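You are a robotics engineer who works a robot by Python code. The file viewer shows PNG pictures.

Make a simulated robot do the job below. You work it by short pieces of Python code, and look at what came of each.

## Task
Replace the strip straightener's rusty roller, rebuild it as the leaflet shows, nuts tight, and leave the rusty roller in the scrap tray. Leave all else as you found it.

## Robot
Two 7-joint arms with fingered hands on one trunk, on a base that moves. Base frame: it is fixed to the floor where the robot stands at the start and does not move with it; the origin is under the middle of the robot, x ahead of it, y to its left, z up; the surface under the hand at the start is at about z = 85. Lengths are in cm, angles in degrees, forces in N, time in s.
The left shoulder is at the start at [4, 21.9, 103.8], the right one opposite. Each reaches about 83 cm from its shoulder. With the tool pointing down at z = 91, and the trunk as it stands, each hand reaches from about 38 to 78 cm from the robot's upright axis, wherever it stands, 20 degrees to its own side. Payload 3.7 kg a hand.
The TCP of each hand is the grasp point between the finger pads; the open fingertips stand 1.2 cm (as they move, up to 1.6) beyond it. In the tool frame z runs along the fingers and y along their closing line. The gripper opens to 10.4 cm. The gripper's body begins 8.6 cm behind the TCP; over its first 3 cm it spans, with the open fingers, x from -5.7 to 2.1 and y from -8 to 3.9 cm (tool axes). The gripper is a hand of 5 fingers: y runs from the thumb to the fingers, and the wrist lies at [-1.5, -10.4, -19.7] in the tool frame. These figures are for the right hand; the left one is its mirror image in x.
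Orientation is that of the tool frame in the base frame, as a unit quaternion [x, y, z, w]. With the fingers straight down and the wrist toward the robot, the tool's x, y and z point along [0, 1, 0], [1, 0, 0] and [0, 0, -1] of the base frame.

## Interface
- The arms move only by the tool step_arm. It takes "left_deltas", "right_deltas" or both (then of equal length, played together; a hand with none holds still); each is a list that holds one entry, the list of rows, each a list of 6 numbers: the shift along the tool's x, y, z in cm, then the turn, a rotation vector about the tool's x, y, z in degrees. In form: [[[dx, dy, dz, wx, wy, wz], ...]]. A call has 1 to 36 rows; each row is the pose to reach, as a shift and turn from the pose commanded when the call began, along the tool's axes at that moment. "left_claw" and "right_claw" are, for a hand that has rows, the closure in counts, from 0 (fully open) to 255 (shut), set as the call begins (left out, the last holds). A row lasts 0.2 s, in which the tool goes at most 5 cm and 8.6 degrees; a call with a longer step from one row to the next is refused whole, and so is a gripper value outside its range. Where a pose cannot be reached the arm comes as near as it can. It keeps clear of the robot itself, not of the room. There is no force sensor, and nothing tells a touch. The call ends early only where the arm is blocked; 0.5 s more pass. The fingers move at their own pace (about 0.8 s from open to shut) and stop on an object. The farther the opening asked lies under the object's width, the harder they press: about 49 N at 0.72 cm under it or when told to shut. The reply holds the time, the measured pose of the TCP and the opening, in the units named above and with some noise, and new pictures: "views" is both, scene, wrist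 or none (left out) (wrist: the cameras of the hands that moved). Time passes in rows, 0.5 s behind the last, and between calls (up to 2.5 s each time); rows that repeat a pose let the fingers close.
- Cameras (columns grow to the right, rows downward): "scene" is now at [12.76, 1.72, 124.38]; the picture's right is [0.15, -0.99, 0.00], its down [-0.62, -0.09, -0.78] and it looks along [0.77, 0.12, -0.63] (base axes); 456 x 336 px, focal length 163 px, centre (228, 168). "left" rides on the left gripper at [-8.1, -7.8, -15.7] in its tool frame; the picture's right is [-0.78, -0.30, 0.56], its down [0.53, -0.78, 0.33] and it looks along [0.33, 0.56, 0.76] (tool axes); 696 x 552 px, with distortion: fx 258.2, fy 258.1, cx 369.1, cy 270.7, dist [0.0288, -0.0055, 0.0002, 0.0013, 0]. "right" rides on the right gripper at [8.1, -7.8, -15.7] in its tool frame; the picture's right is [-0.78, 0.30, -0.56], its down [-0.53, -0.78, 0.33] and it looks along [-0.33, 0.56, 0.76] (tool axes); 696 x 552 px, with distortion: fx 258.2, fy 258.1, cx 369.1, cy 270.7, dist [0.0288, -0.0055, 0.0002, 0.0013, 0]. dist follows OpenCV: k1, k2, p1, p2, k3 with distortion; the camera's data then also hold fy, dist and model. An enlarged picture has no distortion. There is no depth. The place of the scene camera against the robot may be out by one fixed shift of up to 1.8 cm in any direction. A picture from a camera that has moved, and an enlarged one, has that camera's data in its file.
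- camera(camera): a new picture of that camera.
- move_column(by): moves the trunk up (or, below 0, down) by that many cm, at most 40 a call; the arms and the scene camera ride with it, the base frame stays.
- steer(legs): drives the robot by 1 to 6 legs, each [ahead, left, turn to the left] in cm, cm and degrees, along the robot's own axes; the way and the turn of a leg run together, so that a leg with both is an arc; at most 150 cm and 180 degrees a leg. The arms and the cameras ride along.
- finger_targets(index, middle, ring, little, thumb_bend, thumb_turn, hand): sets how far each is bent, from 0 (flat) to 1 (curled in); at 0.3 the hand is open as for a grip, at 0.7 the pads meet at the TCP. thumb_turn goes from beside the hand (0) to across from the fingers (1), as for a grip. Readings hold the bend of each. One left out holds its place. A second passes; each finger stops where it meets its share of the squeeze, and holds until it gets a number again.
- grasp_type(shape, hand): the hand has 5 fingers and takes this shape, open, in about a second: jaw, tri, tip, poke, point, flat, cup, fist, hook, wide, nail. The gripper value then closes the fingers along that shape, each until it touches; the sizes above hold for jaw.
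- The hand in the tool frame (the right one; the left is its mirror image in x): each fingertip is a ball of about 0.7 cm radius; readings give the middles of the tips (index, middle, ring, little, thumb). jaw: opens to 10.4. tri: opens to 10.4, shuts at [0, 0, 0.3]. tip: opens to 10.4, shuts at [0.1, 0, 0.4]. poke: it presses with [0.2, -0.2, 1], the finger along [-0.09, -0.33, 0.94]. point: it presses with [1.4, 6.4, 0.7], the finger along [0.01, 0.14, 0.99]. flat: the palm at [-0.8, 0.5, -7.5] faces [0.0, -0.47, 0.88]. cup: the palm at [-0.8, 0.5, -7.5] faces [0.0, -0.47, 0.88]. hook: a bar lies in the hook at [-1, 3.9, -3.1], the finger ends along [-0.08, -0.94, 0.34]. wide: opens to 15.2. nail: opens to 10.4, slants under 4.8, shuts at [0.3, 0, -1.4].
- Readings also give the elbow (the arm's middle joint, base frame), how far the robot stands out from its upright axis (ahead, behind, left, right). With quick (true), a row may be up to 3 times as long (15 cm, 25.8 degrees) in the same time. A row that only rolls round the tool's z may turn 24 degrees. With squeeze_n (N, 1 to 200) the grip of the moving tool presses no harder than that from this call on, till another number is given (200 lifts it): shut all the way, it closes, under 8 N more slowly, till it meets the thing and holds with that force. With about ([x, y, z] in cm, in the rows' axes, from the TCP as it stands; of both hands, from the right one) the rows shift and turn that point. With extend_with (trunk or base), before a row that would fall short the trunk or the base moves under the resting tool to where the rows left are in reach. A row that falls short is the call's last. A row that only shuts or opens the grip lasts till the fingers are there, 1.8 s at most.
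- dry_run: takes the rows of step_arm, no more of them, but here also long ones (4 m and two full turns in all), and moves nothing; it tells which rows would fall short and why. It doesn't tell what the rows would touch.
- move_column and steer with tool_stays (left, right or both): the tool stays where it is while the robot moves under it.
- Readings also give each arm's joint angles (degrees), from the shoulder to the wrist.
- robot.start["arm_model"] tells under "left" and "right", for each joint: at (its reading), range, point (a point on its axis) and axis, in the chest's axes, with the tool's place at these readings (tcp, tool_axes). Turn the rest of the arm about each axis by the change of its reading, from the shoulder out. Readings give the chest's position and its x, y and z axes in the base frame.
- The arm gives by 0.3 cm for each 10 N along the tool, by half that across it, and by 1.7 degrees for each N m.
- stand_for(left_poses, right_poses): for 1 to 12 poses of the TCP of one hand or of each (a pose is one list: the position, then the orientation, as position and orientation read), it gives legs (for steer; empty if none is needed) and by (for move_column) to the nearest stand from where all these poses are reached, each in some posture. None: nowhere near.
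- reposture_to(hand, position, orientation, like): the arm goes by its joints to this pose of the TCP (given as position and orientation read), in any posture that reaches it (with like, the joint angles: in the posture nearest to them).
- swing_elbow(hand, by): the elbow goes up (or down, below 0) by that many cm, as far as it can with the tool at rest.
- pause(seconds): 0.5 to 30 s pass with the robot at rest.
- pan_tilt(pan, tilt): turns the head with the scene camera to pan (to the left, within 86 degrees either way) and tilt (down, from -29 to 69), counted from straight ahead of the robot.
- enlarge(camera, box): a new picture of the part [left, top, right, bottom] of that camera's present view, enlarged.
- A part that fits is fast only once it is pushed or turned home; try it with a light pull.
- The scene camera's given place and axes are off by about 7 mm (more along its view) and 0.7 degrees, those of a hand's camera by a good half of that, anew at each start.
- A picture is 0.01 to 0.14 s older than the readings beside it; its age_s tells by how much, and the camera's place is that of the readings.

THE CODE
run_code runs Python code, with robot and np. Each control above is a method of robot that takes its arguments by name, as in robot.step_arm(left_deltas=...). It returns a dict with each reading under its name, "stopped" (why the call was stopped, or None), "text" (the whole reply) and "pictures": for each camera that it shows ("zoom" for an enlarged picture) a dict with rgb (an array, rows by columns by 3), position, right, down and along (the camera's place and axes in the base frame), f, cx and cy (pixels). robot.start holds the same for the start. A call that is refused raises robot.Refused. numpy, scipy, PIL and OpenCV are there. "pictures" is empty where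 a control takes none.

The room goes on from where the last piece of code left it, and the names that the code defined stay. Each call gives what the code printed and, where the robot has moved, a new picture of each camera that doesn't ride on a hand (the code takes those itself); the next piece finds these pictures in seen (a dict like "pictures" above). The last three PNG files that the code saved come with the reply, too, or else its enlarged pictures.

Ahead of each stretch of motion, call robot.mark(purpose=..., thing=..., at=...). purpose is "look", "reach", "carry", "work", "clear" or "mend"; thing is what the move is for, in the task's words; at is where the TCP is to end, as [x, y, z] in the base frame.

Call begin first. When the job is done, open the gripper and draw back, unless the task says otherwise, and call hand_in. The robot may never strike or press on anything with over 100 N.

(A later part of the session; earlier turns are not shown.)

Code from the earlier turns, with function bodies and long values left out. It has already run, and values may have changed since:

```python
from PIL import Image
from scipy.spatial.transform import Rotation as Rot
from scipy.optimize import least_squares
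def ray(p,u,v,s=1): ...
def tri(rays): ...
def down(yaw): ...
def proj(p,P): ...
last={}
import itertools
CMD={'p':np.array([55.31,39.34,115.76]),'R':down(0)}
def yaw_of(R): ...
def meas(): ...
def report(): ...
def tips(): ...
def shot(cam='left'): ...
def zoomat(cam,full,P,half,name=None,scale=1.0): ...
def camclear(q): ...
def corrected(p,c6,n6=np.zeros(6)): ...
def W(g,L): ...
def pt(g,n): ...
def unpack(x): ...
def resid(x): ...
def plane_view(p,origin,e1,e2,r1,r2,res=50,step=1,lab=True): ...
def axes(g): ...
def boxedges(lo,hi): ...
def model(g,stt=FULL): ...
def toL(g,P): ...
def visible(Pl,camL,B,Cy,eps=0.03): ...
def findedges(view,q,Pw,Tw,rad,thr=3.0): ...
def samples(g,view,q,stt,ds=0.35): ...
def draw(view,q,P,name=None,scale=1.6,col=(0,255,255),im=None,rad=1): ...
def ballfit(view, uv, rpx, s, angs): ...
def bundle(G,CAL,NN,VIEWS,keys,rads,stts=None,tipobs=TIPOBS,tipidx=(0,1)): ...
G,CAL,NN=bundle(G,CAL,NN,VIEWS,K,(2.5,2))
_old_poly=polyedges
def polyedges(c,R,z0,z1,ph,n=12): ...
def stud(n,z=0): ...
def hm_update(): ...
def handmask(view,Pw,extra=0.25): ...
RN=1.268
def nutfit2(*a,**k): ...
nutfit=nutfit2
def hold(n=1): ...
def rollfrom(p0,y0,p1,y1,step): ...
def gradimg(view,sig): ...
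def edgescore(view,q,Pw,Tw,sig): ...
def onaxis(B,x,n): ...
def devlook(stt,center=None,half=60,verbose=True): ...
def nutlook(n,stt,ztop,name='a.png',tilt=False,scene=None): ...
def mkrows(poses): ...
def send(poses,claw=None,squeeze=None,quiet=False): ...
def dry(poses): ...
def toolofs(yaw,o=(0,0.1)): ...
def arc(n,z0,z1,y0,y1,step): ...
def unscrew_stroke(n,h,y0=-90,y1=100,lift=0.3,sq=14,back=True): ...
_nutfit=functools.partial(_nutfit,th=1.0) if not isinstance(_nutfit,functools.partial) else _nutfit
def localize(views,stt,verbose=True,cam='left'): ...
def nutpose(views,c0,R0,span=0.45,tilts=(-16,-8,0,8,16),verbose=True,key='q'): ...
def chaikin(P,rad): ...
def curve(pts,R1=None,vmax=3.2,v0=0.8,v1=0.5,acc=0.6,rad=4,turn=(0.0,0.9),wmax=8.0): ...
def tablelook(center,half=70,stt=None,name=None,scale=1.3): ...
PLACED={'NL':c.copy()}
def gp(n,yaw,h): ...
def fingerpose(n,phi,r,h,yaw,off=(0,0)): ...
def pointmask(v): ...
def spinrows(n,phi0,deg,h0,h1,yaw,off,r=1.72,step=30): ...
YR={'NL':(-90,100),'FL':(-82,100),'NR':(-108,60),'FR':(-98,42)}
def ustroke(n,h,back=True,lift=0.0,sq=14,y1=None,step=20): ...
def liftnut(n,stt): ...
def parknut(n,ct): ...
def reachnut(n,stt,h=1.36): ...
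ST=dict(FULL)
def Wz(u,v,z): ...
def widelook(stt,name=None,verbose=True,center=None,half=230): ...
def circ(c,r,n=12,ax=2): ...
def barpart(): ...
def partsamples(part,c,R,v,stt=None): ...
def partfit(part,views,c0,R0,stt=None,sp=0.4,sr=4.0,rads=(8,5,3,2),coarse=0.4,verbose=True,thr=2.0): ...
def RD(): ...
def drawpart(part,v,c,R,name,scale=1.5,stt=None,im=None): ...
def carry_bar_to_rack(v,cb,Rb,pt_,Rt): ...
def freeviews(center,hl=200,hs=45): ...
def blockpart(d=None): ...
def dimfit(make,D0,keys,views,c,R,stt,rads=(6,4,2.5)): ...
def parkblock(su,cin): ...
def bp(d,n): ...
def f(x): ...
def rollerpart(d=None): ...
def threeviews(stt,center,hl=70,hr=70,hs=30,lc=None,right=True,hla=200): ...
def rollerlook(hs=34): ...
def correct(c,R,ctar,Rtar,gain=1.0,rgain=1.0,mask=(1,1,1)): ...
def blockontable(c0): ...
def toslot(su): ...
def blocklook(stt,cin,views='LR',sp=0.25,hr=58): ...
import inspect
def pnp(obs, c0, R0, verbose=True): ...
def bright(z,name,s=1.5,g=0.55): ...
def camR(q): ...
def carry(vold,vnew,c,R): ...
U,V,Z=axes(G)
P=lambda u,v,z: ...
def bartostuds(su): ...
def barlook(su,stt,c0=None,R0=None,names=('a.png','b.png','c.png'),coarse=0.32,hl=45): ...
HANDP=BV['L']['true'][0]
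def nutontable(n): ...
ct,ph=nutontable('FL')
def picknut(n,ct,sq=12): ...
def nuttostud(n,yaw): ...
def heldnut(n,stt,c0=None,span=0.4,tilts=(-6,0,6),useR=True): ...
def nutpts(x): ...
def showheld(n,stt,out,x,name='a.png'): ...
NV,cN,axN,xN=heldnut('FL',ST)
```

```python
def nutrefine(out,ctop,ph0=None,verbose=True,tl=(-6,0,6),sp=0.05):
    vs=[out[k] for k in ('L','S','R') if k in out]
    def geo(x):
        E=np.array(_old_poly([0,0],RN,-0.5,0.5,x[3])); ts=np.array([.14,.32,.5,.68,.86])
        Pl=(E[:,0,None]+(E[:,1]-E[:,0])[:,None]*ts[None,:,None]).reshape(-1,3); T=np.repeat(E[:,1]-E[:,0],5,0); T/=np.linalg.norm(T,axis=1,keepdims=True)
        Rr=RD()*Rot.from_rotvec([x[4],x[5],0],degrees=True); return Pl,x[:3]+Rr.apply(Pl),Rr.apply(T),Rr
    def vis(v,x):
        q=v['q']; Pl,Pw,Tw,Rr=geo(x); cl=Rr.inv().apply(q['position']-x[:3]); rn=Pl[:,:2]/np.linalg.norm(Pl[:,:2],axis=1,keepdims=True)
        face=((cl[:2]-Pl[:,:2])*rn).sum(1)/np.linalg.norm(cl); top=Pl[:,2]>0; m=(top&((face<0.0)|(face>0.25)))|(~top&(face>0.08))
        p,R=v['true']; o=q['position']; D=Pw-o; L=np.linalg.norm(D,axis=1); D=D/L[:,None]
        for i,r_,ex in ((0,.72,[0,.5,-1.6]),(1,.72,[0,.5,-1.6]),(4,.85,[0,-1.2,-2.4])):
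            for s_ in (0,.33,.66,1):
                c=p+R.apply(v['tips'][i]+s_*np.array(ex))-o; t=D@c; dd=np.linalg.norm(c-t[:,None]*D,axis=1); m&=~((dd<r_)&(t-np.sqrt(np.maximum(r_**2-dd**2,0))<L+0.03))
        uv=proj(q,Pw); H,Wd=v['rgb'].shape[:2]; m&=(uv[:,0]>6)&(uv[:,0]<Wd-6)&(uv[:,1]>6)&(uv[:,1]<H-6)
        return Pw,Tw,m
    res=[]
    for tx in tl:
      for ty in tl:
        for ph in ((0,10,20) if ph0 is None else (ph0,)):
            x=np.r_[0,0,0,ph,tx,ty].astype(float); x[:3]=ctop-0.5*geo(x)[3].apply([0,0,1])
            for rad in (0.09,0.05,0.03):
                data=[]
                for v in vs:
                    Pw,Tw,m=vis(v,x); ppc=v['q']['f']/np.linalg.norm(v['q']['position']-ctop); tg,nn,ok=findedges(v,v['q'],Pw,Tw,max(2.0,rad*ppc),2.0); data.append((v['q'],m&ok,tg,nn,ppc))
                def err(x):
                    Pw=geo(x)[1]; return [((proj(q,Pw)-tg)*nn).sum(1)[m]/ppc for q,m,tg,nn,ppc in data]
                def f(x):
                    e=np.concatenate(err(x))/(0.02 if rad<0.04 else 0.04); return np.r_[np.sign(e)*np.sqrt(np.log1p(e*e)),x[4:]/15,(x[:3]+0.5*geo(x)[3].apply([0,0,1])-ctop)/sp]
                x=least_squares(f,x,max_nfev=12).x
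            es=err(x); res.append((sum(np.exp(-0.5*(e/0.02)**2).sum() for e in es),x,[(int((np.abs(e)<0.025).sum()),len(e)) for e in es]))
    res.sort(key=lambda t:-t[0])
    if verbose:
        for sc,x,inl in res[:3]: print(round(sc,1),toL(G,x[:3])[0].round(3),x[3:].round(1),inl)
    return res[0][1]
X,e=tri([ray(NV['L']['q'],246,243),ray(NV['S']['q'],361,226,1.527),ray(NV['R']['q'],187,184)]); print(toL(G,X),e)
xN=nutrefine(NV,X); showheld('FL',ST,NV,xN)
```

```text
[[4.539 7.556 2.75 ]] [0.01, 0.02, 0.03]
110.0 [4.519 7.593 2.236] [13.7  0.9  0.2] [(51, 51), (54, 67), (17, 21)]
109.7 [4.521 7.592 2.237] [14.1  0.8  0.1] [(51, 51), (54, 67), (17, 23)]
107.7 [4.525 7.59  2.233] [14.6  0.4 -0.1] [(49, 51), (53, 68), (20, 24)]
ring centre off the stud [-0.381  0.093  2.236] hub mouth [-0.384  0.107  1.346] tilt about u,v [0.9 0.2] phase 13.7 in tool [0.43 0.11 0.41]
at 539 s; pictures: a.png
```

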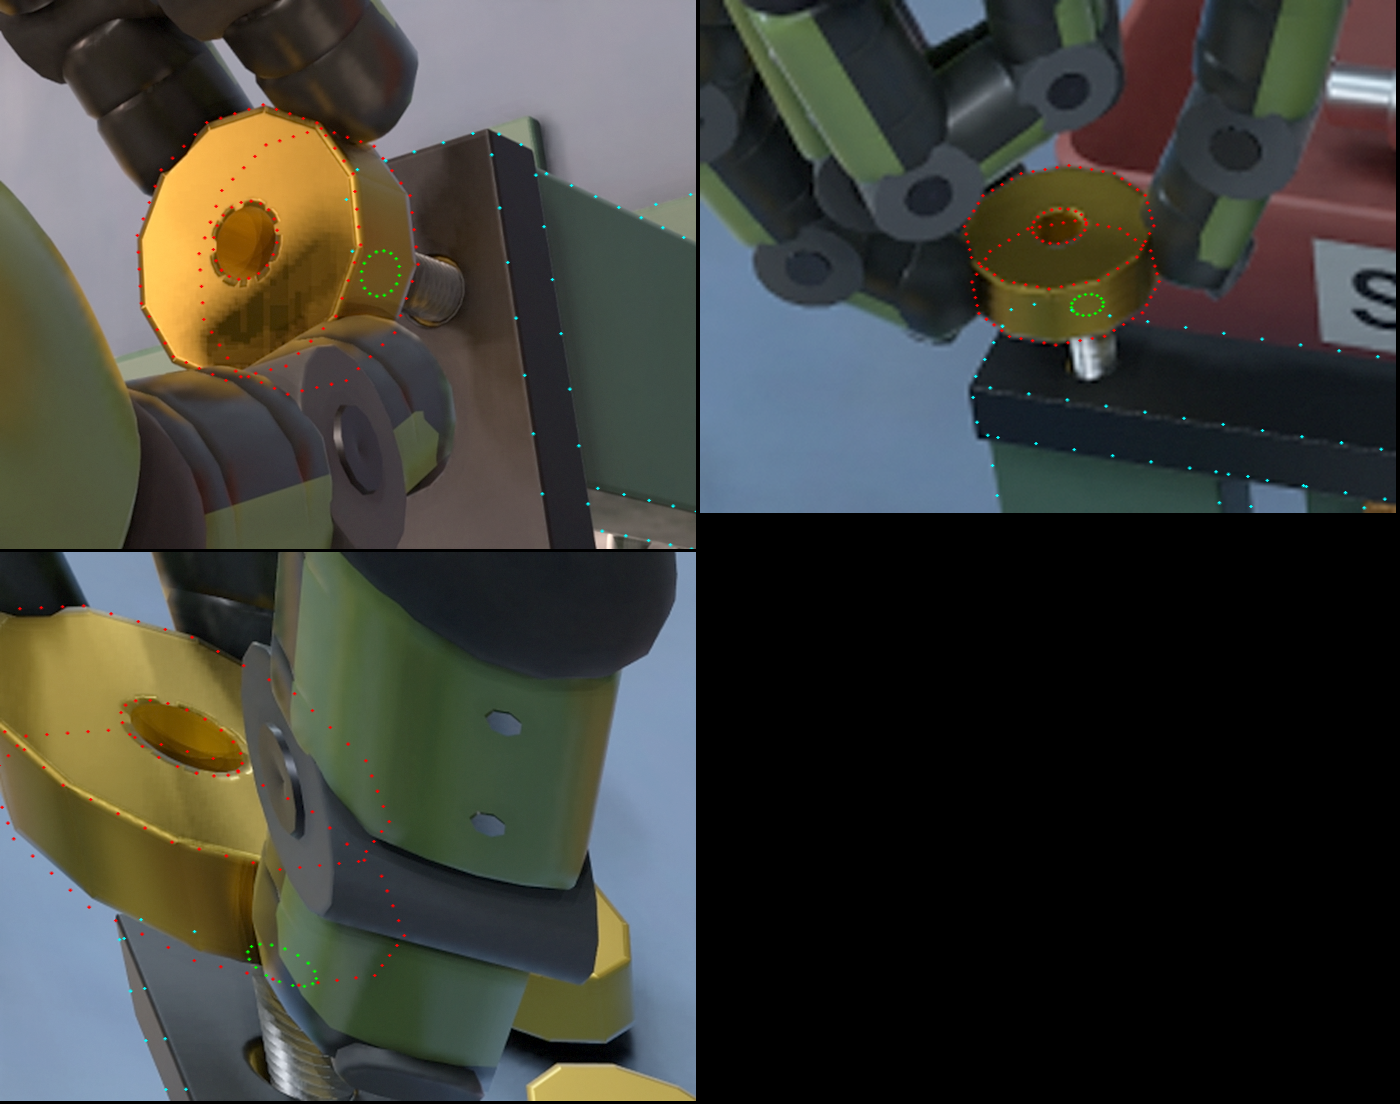

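```python
def nutcentre(n,out,x,zmouth=1.12,rgain=0.8):
    global HANDP
    HANDP=out['L']['true'][0]; Rr=RD()*Rot.from_rotvec([x[4],x[5],0],degrees=True)
    return correct(x[:3]-0.89*Rr.apply([0,0,1]),Rr,stud(n,zmouth),RD(),rgain=rgain,mask=(1,1,0))
def heldnut2(n,stt,xprev,prevL,dz=0):
    cen=stud(n,1.7)
    Lf=shot(); A=zoomat('left',Lf,[W(G,[0,0,-2])[0]*0.6+0.4*stud(n,0)],170); B=zoomat('left',Lf,[cen],42); A['stt']=B['stt']=stt; hand=localize([A,B],stt); out=dict(LA=A,L=B)
    Sf=shot('scene'); SA=zoomat('scene',Sf,[Wz(0,0,93)],45); SB=zoomat('scene',Sf,[cen],11); SA['cmd']=SB['cmd']=hand; localize([SA,SB],stt,False,'scene'); out.update(S=SB,SA=SA)
    if n[0]=='F':
        Rf=shot('right'); RA=zoomat('right',Rf,[Wz(2,0,93)],130); RB=zoomat('right',Rf,[cen],36); RA['cmd']=RB['cmd']=hand
        try: localize([RA,RB],stt,False,'right'); out.update(R=RB,RA=RA)
        except Exception as e: print('right camera covered')
    for v in out.values(): v['hand']=v['true']=hand
    p0,R0=prevL['true']; c0=hand[0]+hand[1].apply(R0.inv().apply(xprev[:3]-p0))
    vs=[out[k] for k in ('L','S','R') if k in out]; best=None
    # coarse search of the shift with all cameras
    x=xprev.copy(); x[:3]=c0; x[3]+=yaw_of(hand[1])-yaw_of(R0); x[4:]=0
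    E=np.array(_old_poly([0,0],RN,-0.5,0.5,x[3])); ts=np.array([.2,.5,.8]); Pl=(E[:,0,None]+(E[:,1]-E[:,0])[:,None]*ts[None,:,None]).reshape(-1,3); T=np.repeat(E[:,1]-E[:,0],3,0); T/=np.linalg.norm(T,axis=1,keepdims=True)
    Pw,Tw=RD().apply(Pl),RD().apply(T); ms=[]
    for v in vs:
        cl=v['q']['position']-c0; face=(Pw[:,:2]/RN)@cl[:2]; ms.append((Pl[:,2]>0)|(face>0.08*np.linalg.norm(cl)))
    g=np.arange(-0.36,0.361,0.045)
    for s in itertools.product(g,g,g):
        sc=sum(edgescore(v,v['q'],c0+np.array(s)+Pw[m],Tw[m],3.0) for v,m in zip(vs,ms))-3*np.dot(s,s)
        if best is None or sc>best[0]: best=(sc,np.array(s))
    x=nutrefine(out,c0+best[1]+[0,0,0.5],ph0=None,tl=(-4,0,4),sp=0.12); showheld(n,stt,out,x); return out,x
p1,Rn=nutcentre('FL',NV,xN); print(p1-CMD['p'])
send([(p1+[0,0,0.15],Rn),(p1,Rn),(p1,Rn),(p1,Rn)]); print(tips()[[0,1,4]].tolist())
NV,xN=heldnut2('FL',ST,xN,NV['L'])
```

```text
[ 0.373 -0.117 -0.225]
t=540.0 cmd [60.64 20.54 98.39] yaw 100.0 | meas-cmd [-0.07 -0.05  0.  ] [ 0.01  0.03 -0.13] | open 1.82 | q [114, 12, -121, 74, 103, -106, 150] chest z 113.73
[[-0.88, 1.37, 0.28], [0.95, 1.73, 0.5], [-0.05, -1.57, 0.3]]
true TCP [60.67 20.53 98.37] true-cmd [ 0.03 -0.01 -0.02] [ 0.03  0.14 -0.17] inliers 311 of 385
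113.3 [4.829 7.698 1.89 ] [14.3  0.3 -0.2] [(47, 49), (50, 64), (26, 33)]
112.4 [4.83  7.7   1.888] [14.5  0.2 -0.1] [(46, 49), (51, 65), (25, 33)]
111.4 [4.828 7.698 1.89 ] [14.4  0.1 -0.1] [(47, 48), (46, 63), (27, 32)]
ring centre off the stud [-0.07   0.199  1.89 ] hub mouth [-0.068  0.203  1.   ] tilt about u,v [ 0.3 -0.2] phase 14.3 in tool [0.51 0.22 0.49]
at 540 s; pictures: scene, a.png
```

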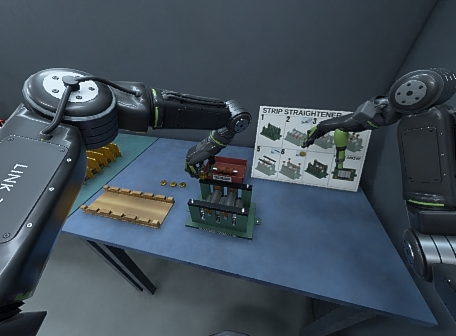

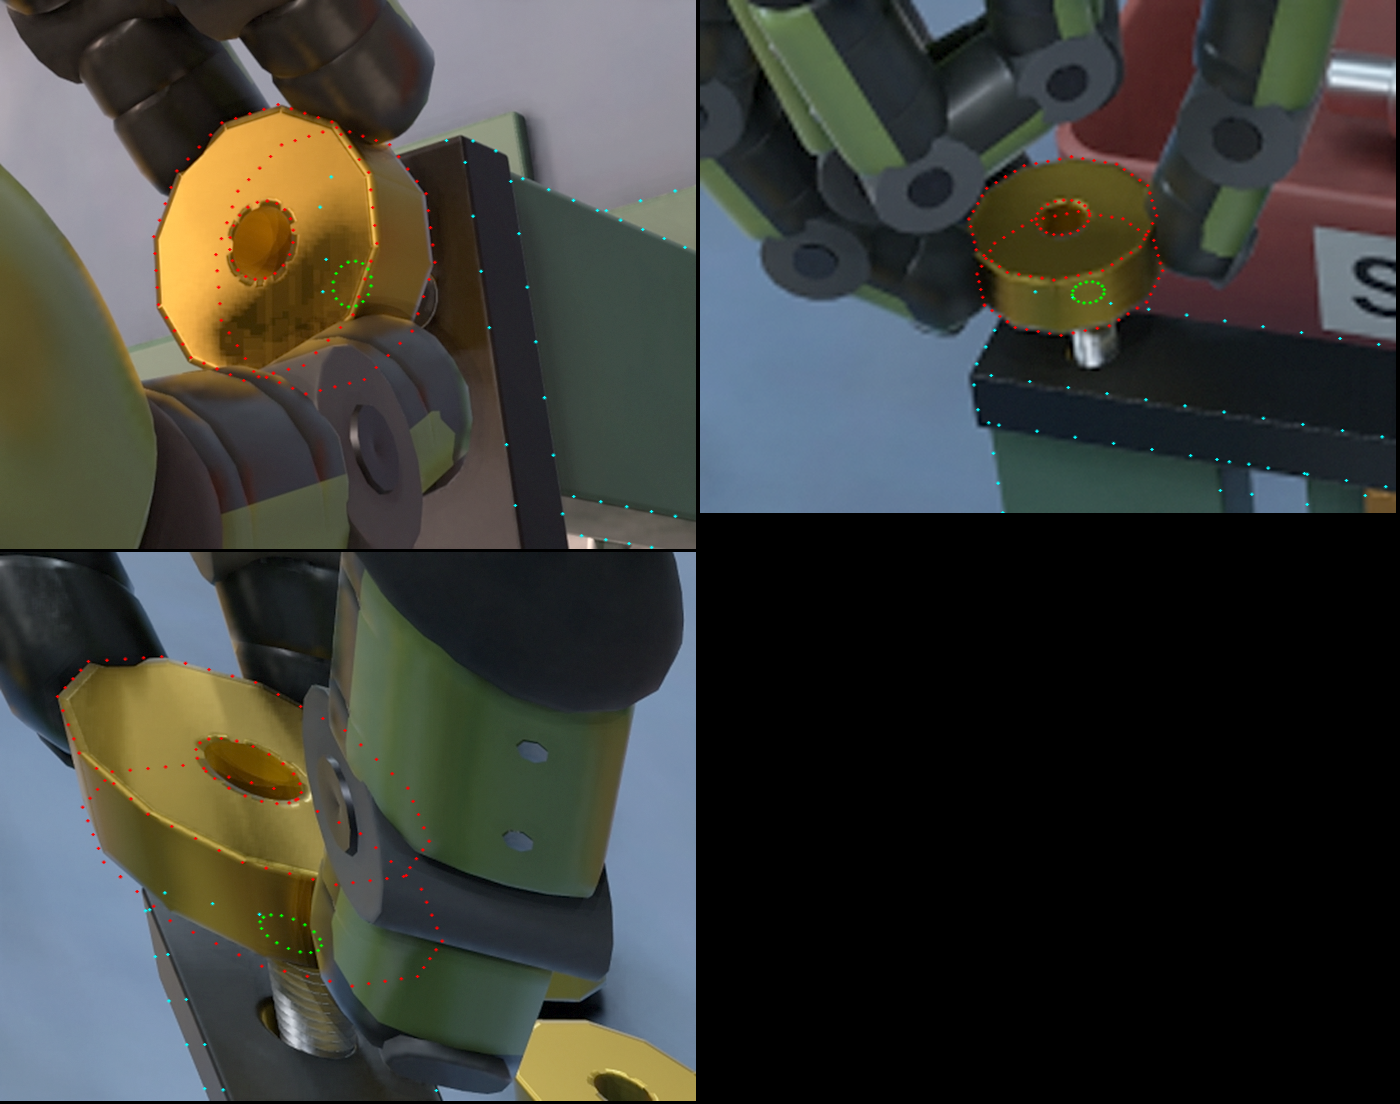

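```python
p1=CMD['p']+0.07*U-0.21*V+[0,0,0.04]; Rn=CMD['R']
send([(p1-[0,0,d],Rn) for d in (0,0.03,0.15,0.33,0.5,0.6,0.6)]); print(tips()[[0,1,4]].tolist())
NV,xN=heldnut2('FL',ST,xN,NV['L'])
```

```text
t=541.5 cmd [60.7  20.33 97.83] yaw 100.0 | meas-cmd [-0.2   0.   -0.25] [ 0.01  0.03 -0.13] | open 1.82 | q [113, 12, -121, 74, 102, -106, 151] chest z 113.7
[[-0.83, 1.34, 0.36], [0.95, 1.73, 0.5], [-0.05, -1.57, 0.3]]
true TCP [60.56 20.35 97.48] true-cmd [-0.14  0.02 -0.35] [ 0.02  0.15 -0.06] inliers 294 of 370
122.4 [4.933 7.509 1.293] [14.5  0.7  1. ] [(51, 51), (53, 65), (31, 34)]
121.3 [4.932 7.513 1.294] [14.9 -1.1  0.5] [(49, 49), (51, 65), (33, 35)]
121.1 [4.934 7.509 1.294] [14.6  0.9  1. ] [(51, 51), (52, 67), (31, 34)]
ring centre off the stud [0.034 0.009 1.293] hub mouth [0.018 0.021 0.403] tilt about u,v [0.7 1. ] phase 14.5 in tool [0.31 0.17 0.19]
at 542 s; pictures: scene, a.png
```

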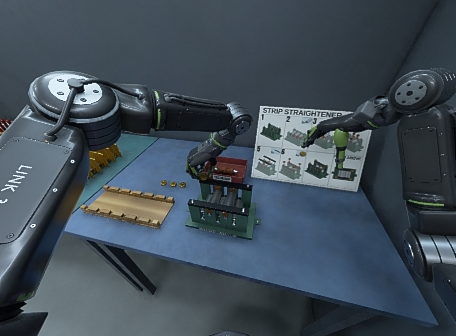

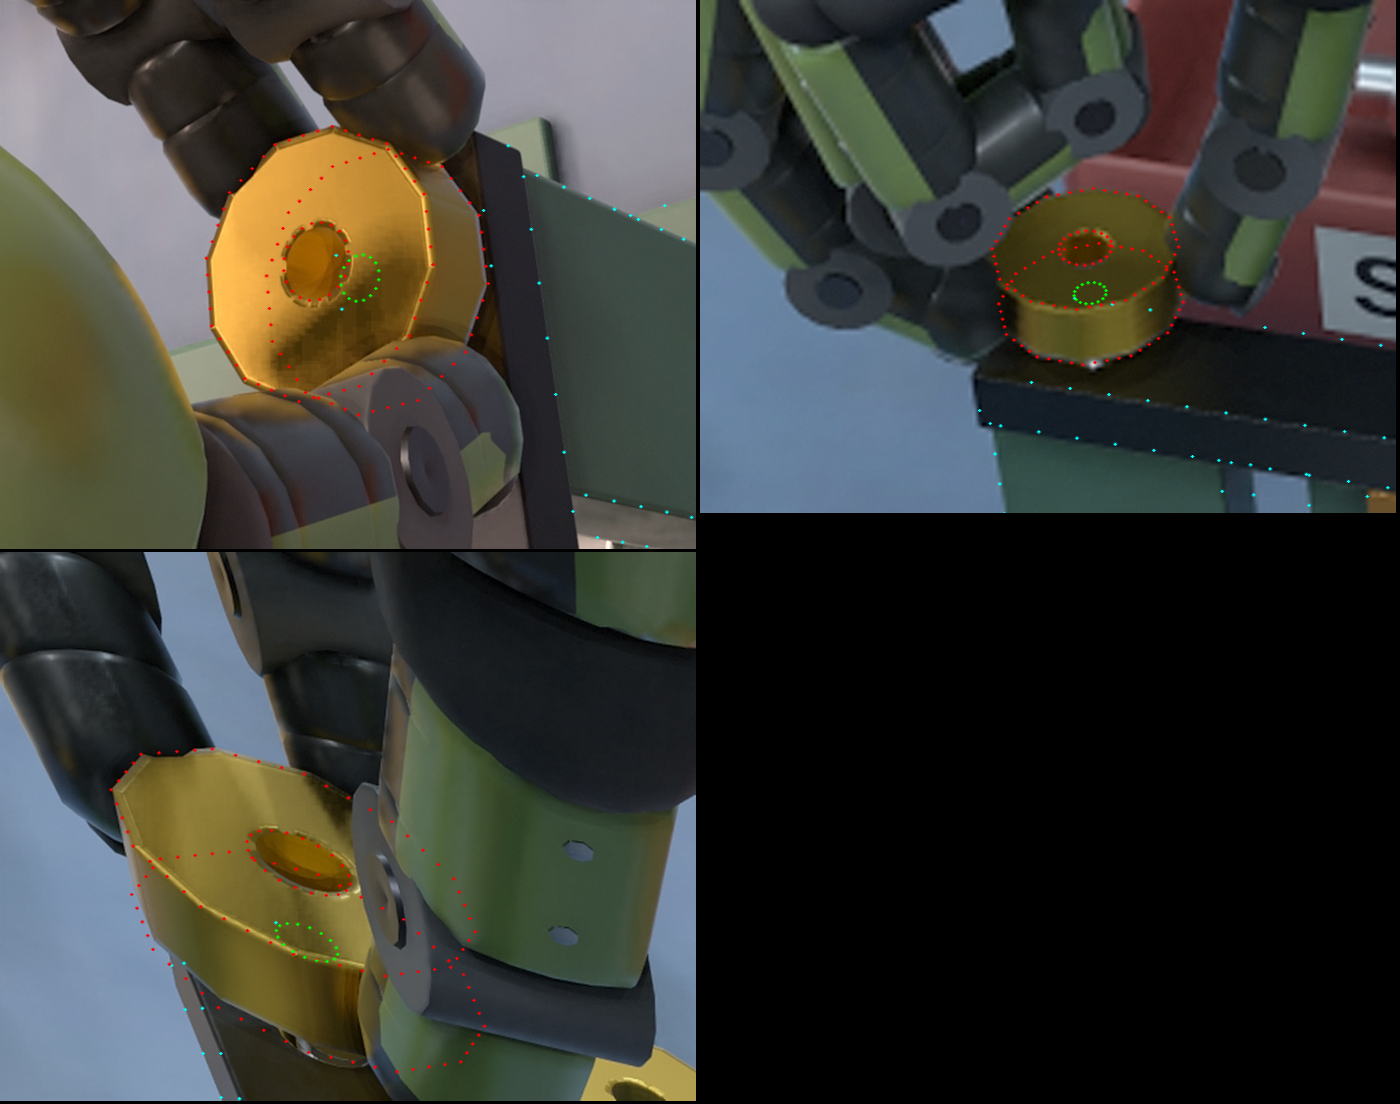

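```python
def firststroke(n,feed=0.15,step=18,aofs=np.array([0.08,0.05,0])):
    y0=yaw_of(CMD['R']); y1=YR[n][0]; s0=stud(n); o=CMD['R'].inv().apply(np.r_[CMD['p'][:2]-s0[:2]-aofs[:2],0]); z0=CMD['p'][2]; print('offset in tool',o.round(2))
    k=int(np.ceil(abs(y1-y0)/step))+1; w=np.ones(k); w[0]=w[-1]=0.5; s=np.cumsum(w)/w.sum()
    rows=[(np.r_[s0[:2],z0-feed*min(1,2.5*t)]+aofs+down(y0+(y1-y0)*t).apply(o*(1-0.3*t)),down(y0+(y1-y0)*t)) for t in s]
    robot.mark(purpose='work',thing='nut',at=[float(v) for v in rows[-1][0]])
    send(rows); print(tips()[[0,1,4]].tolist()); return y0-y1
TURN={}; TURN['FL']=firststroke('FL',feed=0.1)
B,x,c=nutlook('FL',ST,1.78,'a.png',tilt=True,scene='b.png')
```

```text
offset in tool [-0.39 -0.26  0.  ]
t=544.4 cmd [59.98 20.68 97.72] yaw -88.0 | meas-cmd [-0.29 -0.27  0.01] [-0.12  0.23  0.06] | open 1.76 | q [97, 44, -95, 81, 126, -69, -57] chest z 113.72
[[-0.83, 1.28, 0.2], [0.95, 1.73, 0.5], [0.1, -1.65, 0.31]]
true TCP [59.69 20.47 97.83] true-cmd [-0.29 -0.21  0.11] [0.07 0.48 0.23] inliers 323 of 478
nut top [60.15 20.51 97.99] phase 7.5 tilt [0.3 1.7] score 0.23 n 57
  on axis: height over bar 1.919 side miss [0.01 0.01] | nut top in tool [ 0.5   0.02 -0.09]
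at 544 s; pictures: scene, a.png, b.png
```

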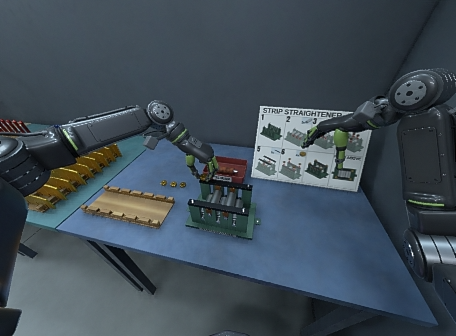

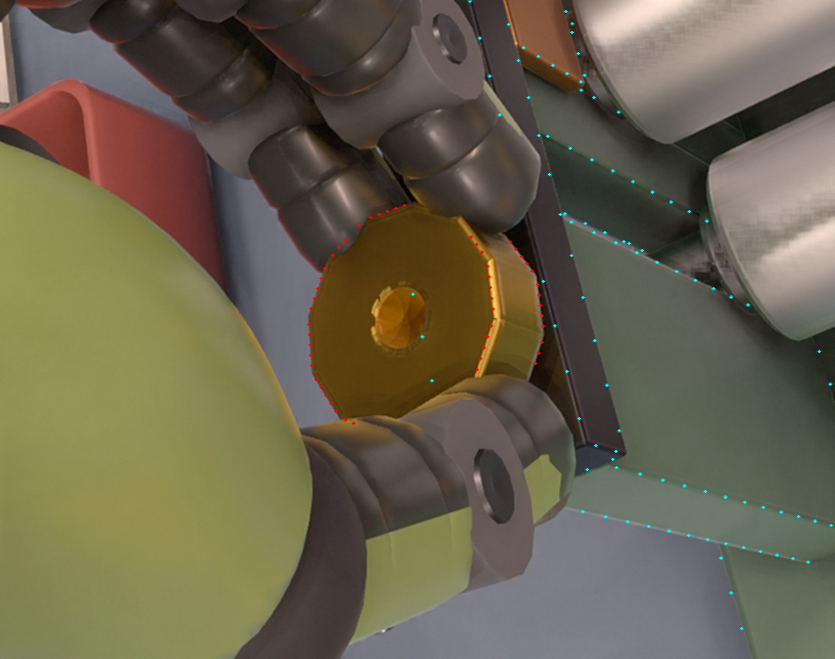

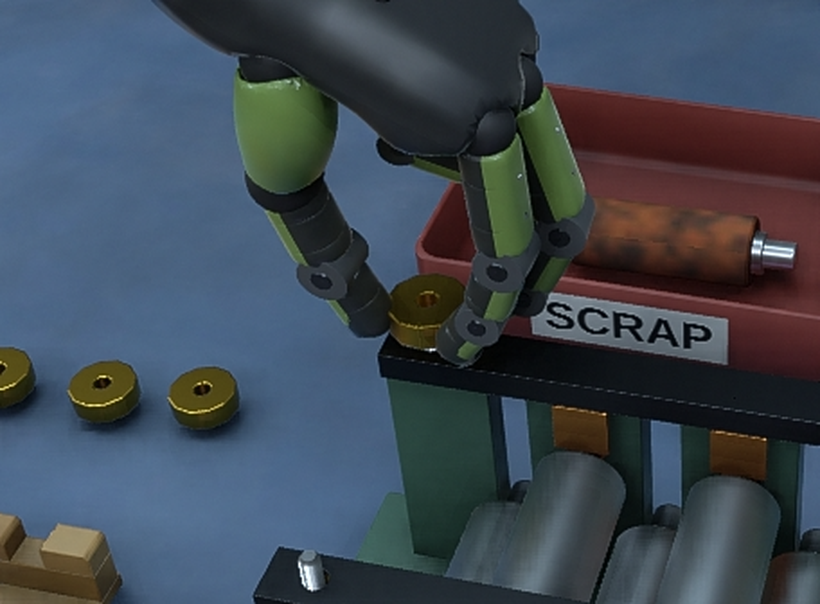

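```python
def nutlook3(n,stt,ztop,name='a.png',sp=0.08):
    cen=stud(n,ztop-0.3)
    Lf=shot(); A=zoomat('left',Lf,[W(G,[0,0,-2])[0]*0.6+0.4*stud(n,0)],170); B=zoomat('left',Lf,[cen],42); A['stt']=B['stt']=stt; hand=localize([A,B],stt); out=dict(LA=A,L=B)
    Sf=shot('scene'); SA=zoomat('scene',Sf,[Wz(0,0,93)],45); SB=zoomat('scene',Sf,[cen],11); SA['cmd']=SB['cmd']=hand; localize([SA,SB],stt,False,'scene'); out.update(S=SB,SA=SA)
    if n[0]=='F':
        Rf=shot('right'); RA=zoomat('right',Rf,[Wz(2,0,93)],130); RB=zoomat('right',Rf,[cen],36); RA['cmd']=RB['cmd']=hand
        try: localize([RA,RB],stt,False,'right'); out.update(R=RB,RA=RA)
        except Exception as e: print('right camera covered')
    for v in out.values(): v['hand']=v['true']=hand
    x,Pw=nutfit([B],stud(n,ztop),verbose=False); c=onaxis(B,x,n)
    x=nutrefine(out,np.r_[stud(n)[:2],c[2]-0.04],ph0=x[3],tl=(0,),sp=sp); showheld(n,stt,out,x,name); return out,x
NV,xN=nutlook3('FL',ST,1.85)
```

```text
true TCP [59.69 20.49 97.8 ] true-cmd [-0.29 -0.19  0.07] [-0.03  0.46  0.24] inliers 310 of 447
  on axis: height over bar 1.845 side miss [0.01 0.01] | nut top in tool [ 0.5   0.04 -0.04]
75.6 [4.927 7.472 1.269] [7.9 0.3 0.7] [(39, 45), (35, 45), (10, 11)]
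ring centre off the stud [ 0.028 -0.027  1.269] hub mouth [ 0.017 -0.022  0.379] tilt about u,v [0.3 0.7] phase 7.9 in tool [0.52 0.08 0.53]
at 544 s; pictures: a.png
```

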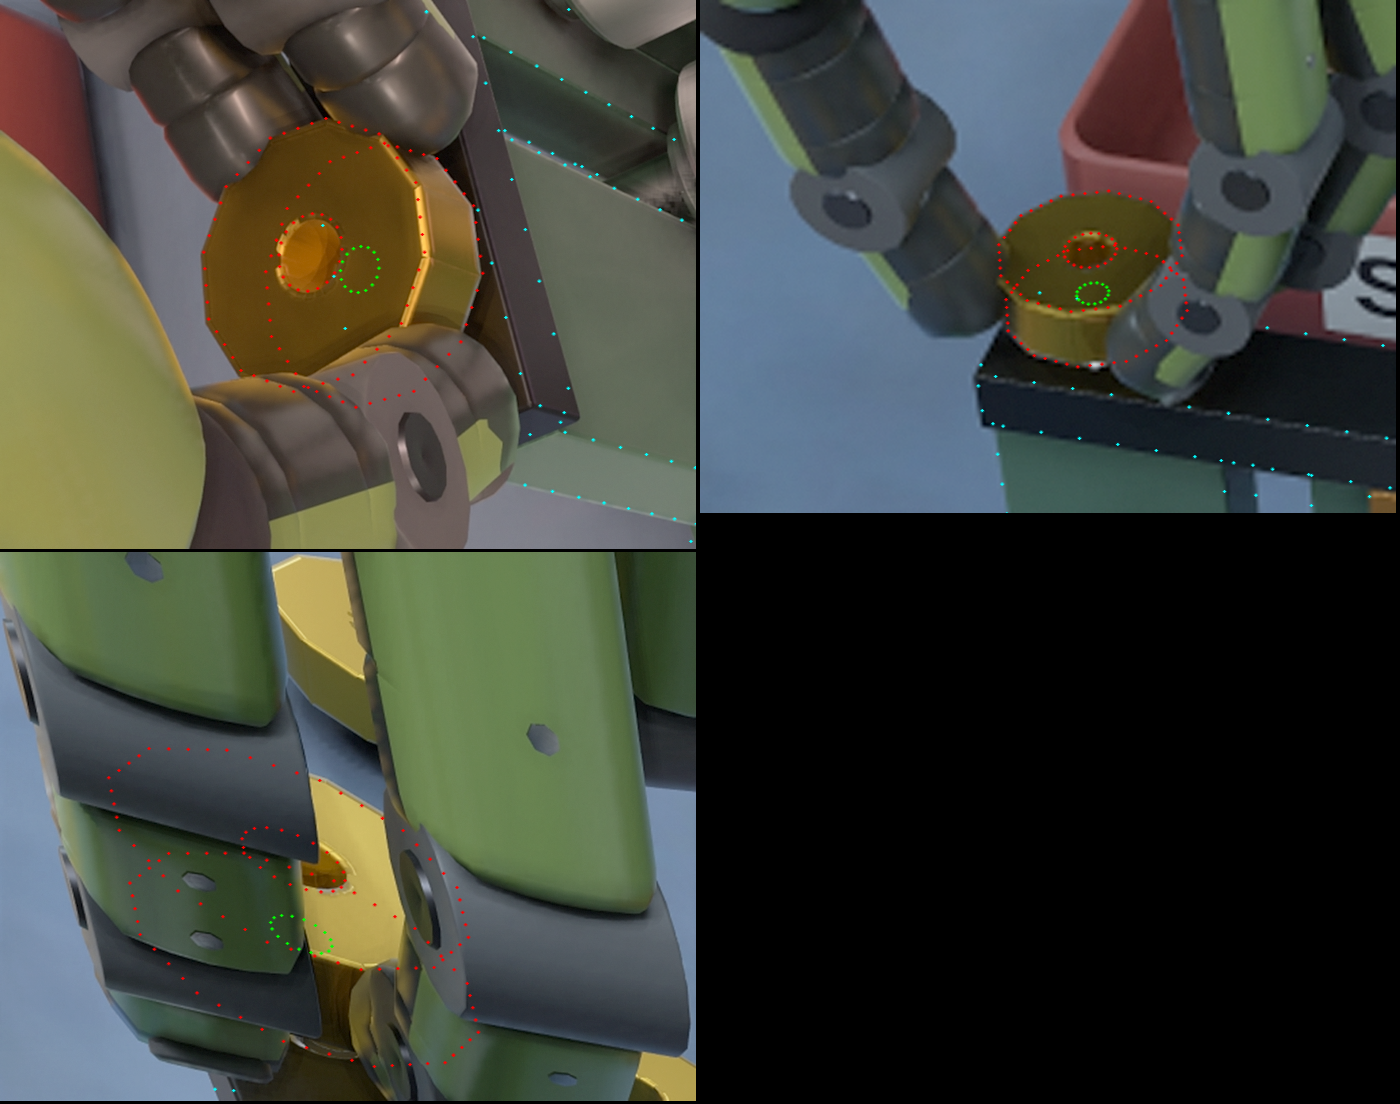

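```python
def sstroke(n,h,sq=14,feed=0.1,y1=None,step=20,y0=None):
    y0=YR[n][1] if y0 is None else y0; y1=YR[n][0] if y1 is None else y1; z=max(G['zb']+h-0.2,G['zb']+1.33)
    send(hold(1)+arc(n,CMD['p'][2],z,yaw_of(CMD['R']),y0,22),claw=158,quiet=True)
    send(hold(1),claw=255,squeeze=sq,quiet=True)
    send(arc(n,z,z-feed,y0,y1,step),quiet=True)
    TURN[n]+=y0-y1; return y0-y1
robot.mark(purpose='work',thing='nut',at=[float(v) for v in gp('FL',-88,1.5)])
for i in range(2):
    sstroke('FL',1.77-0.05*i,feed=0.15); print(TURN,last['left_opening'],tips()[[0,1,4]].tolist())
    NV,xN=nutlook3('FL',ST,1.75)
```

```text
Traceback (most recent call last):
  File "code151", line 10, in <module>
    sstroke('FL',1.77-0.05*i,feed=0.15); print(TURN,last['left_opening'],tips()[[0,1,4]].tolist())
    ~~~~~~~^^^^^^^^^^^^^^^^^^^^^^^^^^^^
  File "code151", line 4, in sstroke
    send(hold(1)+arc(n,CMD['p'][2],z,yaw_of(CMD['R']),y0,22),claw=158,quiet=True)
    ~~~~^^^^^^^^^^^^^^^^^^^^^^^^^^^^^^^^^^^^^^^^^^^^^^^^^^^^^^^^^^^^^^^^^^^^^^^^^
  File "code46", line 17, in send
    r=keep(robot.step_arm(**kw))
           ~~~~~~~~~~~~~~^^^^^^
Refused: row 2 steps farther than a row can; nothing moved
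at 544 s; pictures: scene
```

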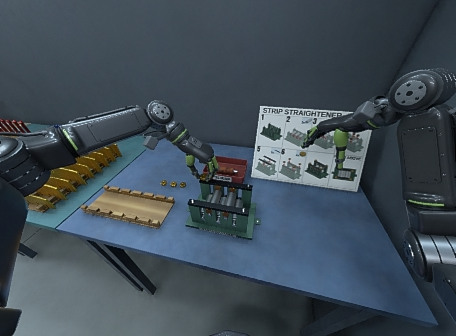

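```python
AO=np.array([0.1,0.08,0])
def arc2(n,z1,y1,step,o=(0,0.1)):
    s0=stud(n); y0=yaw_of(CMD['R']); tot=y1-y0; k=max(2,int(np.ceil(abs(tot)/step))+1); w=np.ones(k); w[0]=w[-1]=0.5; s=np.cumsum(w)/w.sum(); z0=CMD['p'][2]
    nom=lambda t: np.r_[s0[:2],z0+(z1-z0)*t]+toolofs(y0+tot*t,o)+AO
    d=CMD['p']-nom(0)
    return [(nom(t)+d*(1-t),down(y0+tot*t)) for t in s]
def sstroke(n,h,sq=14,feed=0.1,y1=None,step=20,y0=None):
    y0=YR[n][1] if y0 is None else y0; y1=YR[n][0] if y1 is None else y1; z=max(G['zb']+h-0.2,G['zb']+1.33)
    send(hold(1)+arc2(n,z,y0,22),claw=158,quiet=True)
    send(hold(1),claw=255,squeeze=sq,quiet=True)
    send(arc2(n,z-feed,y1,step),quiet=True)
    TURN[n]+=y0-y1; return y0-y1
robot.mark(purpose='work',thing='nut',at=[float(v) for v in gp('FL',-88,1.5)])
for i in range(2):
    sstroke('FL',1.77-0.05*i,feed=0.15); print(TURN,last['left_opening'],tips()[[0,1,4]].tolist())
    NV,xN=nutlook3('FL',ST,1.75)
```

```text
{'FL': np.float64(379.0001707895634)} 1.57 [[-0.94, 1.23, 0.39], [0.9, 1.28, 0.22], [0.07, -1.86, 0.2]]
true TCP [60.3  20.29 97.41] true-cmd [ 0.01 -0.15 -0.  ] [-0.22  0.25 -0.1 ] inliers 332 of 459
  on axis: height over bar 1.844 side miss [0.02 0.02] | nut top in tool [-0.09 -0.19 -0.43]
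68.9 [4.893 7.499 1.269] [26.7  1.4  0.8] [(20, 42), (41, 53), (16, 20)]
ring centre off the stud [-0.006 -0.     1.269] hub mouth [-0.018  0.022  0.38 ] tilt about u,v [1.4 0.8] phase 26.7 in tool [-0.11 -0.17  0.15]
{'FL': np.float64(570.0001707895634)} 1.82 [[-0.93, 1.33, 0.26], [1.05, 1.34, 0.36], [0.1, -1.85, 0.18]]
true TCP [60.32 20.57 97.52] true-cmd [0.03 0.13 0.16] [-0.1   0.26  0.09] inliers 344 of 463
  on axis: height over bar 1.806 side miss [0.02 0.02] | nut top in tool [-0.12  0.09 -0.28]
67.3 [4.896 7.474 1.225] [15.1  1.8 -0.1] [(33, 49), (25, 53), (14, 17)]
ring centre off the stud [-0.003 -0.025  1.225] hub mouth [-0.002  0.002  0.335] tilt about u,v [ 1.8 -0.1] phase 15.1 in tool [-0.14  0.13  0.31]
at 560 s; pictures: scene, a.png
```

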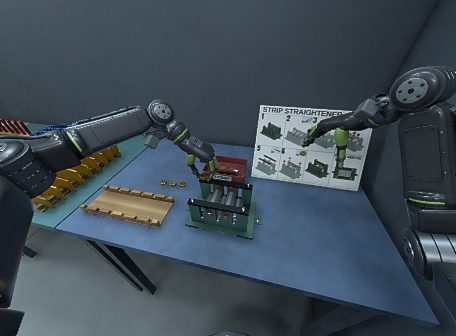

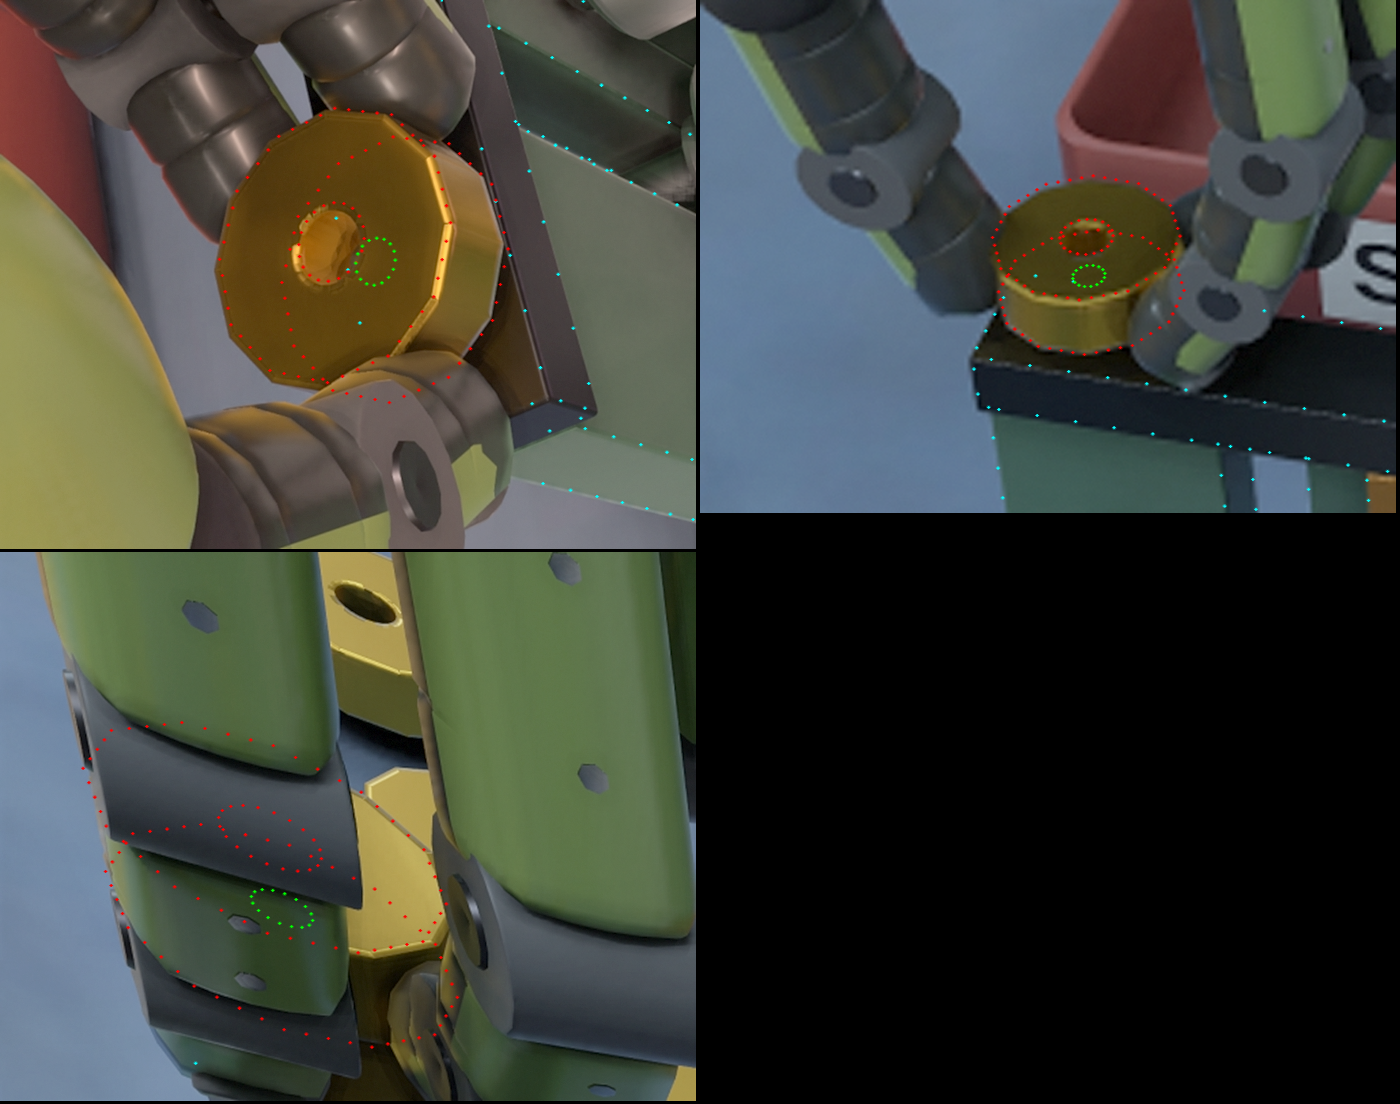

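```python
h=1.72
for i in range(5):
    sstroke('FL',h,feed=0.08); print(TURN,last['left_opening'],tips()[[0,1,4]].tolist())
    NV,xN=nutlook3('FL',ST,h); hn=toL(G,xN[:3])[0,2]+0.5
    h=hn
    if h<1.44: break
```

```text
{'FL': np.float64(761.0001707895634)} 1.63 [[-0.96, 1.57, 0.43], [0.88, 1.27, 0.41], [0.08, -1.87, 0.13]]
true TCP [60.53 20.39 97.57] true-cmd [ 0.25 -0.05  0.14] [-0.33 -0.52  0.48] inliers 336 of 459
  on axis: height over bar 1.789 side miss [0. 0.] | nut top in tool [-0.34 -0.08 -0.21]
73.7 [4.909 7.479 1.238] [ 7.9  1.4 -2.9] [(49, 57), (21, 40), (11, 19)]
ring centre off the stud [ 0.01  -0.02   1.238] hub mouth [0.054 0.002 0.349] tilt about u,v [ 1.4 -2.9] phase 7.9 in tool [-0.34 -0.06  0.34]
{'FL': np.float64(952.0001707895634)} 1.72 [[-0.94, 1.38, 0.39], [0.96, 1.37, 0.32], [0.13, -1.77, 0.32]]
true TCP [60.31 20.39 97.51] true-cmd [ 0.03 -0.05  0.06] [-0.11  0.03  0.01] inliers 325 of 457
  on axis: height over bar 1.684 side miss [0.02 0.02] | nut top in tool [-0.11 -0.09 -0.17]
72.4 [4.908 7.476 1.089] [26.6 -0.   0.2] [(27, 46), (45, 52), (10, 18)]
ring centre off the stud [ 0.009 -0.023  1.089] hub mouth [ 0.006 -0.024  0.199] tilt about u,v [-0.   0.2] phase 26.6 in tool [-0.12 -0.05  0.43]
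{'FL': np.float64(1143.0001707895635)} 1.47 [[-0.89, 1.29, 0.47], [0.92, 1.33, 0.37], [0.06, -1.85, 0.34]]
true TCP [60.46 20.49 97.54] true-cmd [0.17 0.05 0.24] [-0.16 -0.11  0.15] inliers 337 of 450
  on axis: height over bar 1.65 side miss [0.03 0.03] | nut top in tool [-0.24 -0.02 -0.1 ]
63.5 [4.899 7.517 1.049] [16.2  2.6  1.1] [(18, 40), (36, 51), (18, 26)]
ring centre off the stud [-0.     0.017  1.049] hub mouth [-0.018  0.058  0.16 ] tilt about u,v [2.6 1.1] phase 16.2 in tool [-0.27 -0.    0.5 ]
{'FL': np.float64(1334.0001707895635)} 1.76 [[-0.88, 1.43, 0.45], [1.03, 1.24, 0.29], [0.02, -1.73, 0.31]]
true TCP [60.38 20.34 97.02] true-cmd [ 0.09 -0.1  -0.24] [-0.21 -0.02  0.27] inliers 351 of 457
  on axis: height over bar 1.371 side miss [0.01 0.01] | nut top in tool [-0.18 -0.13 -0.34]
105.3 [4.916 7.509 0.873] [ 8.8 -1.   1.2] [(53, 58), (48, 57), (15, 26)]
ring centre off the stud [0.016 0.01  0.873] hub mouth [-0.003 -0.005 -0.017] tilt about u,v [-1.   1.2] phase 8.8 in tool [-0.17 -0.13  0.16]
at 591 s; pictures: scene, a.png
```

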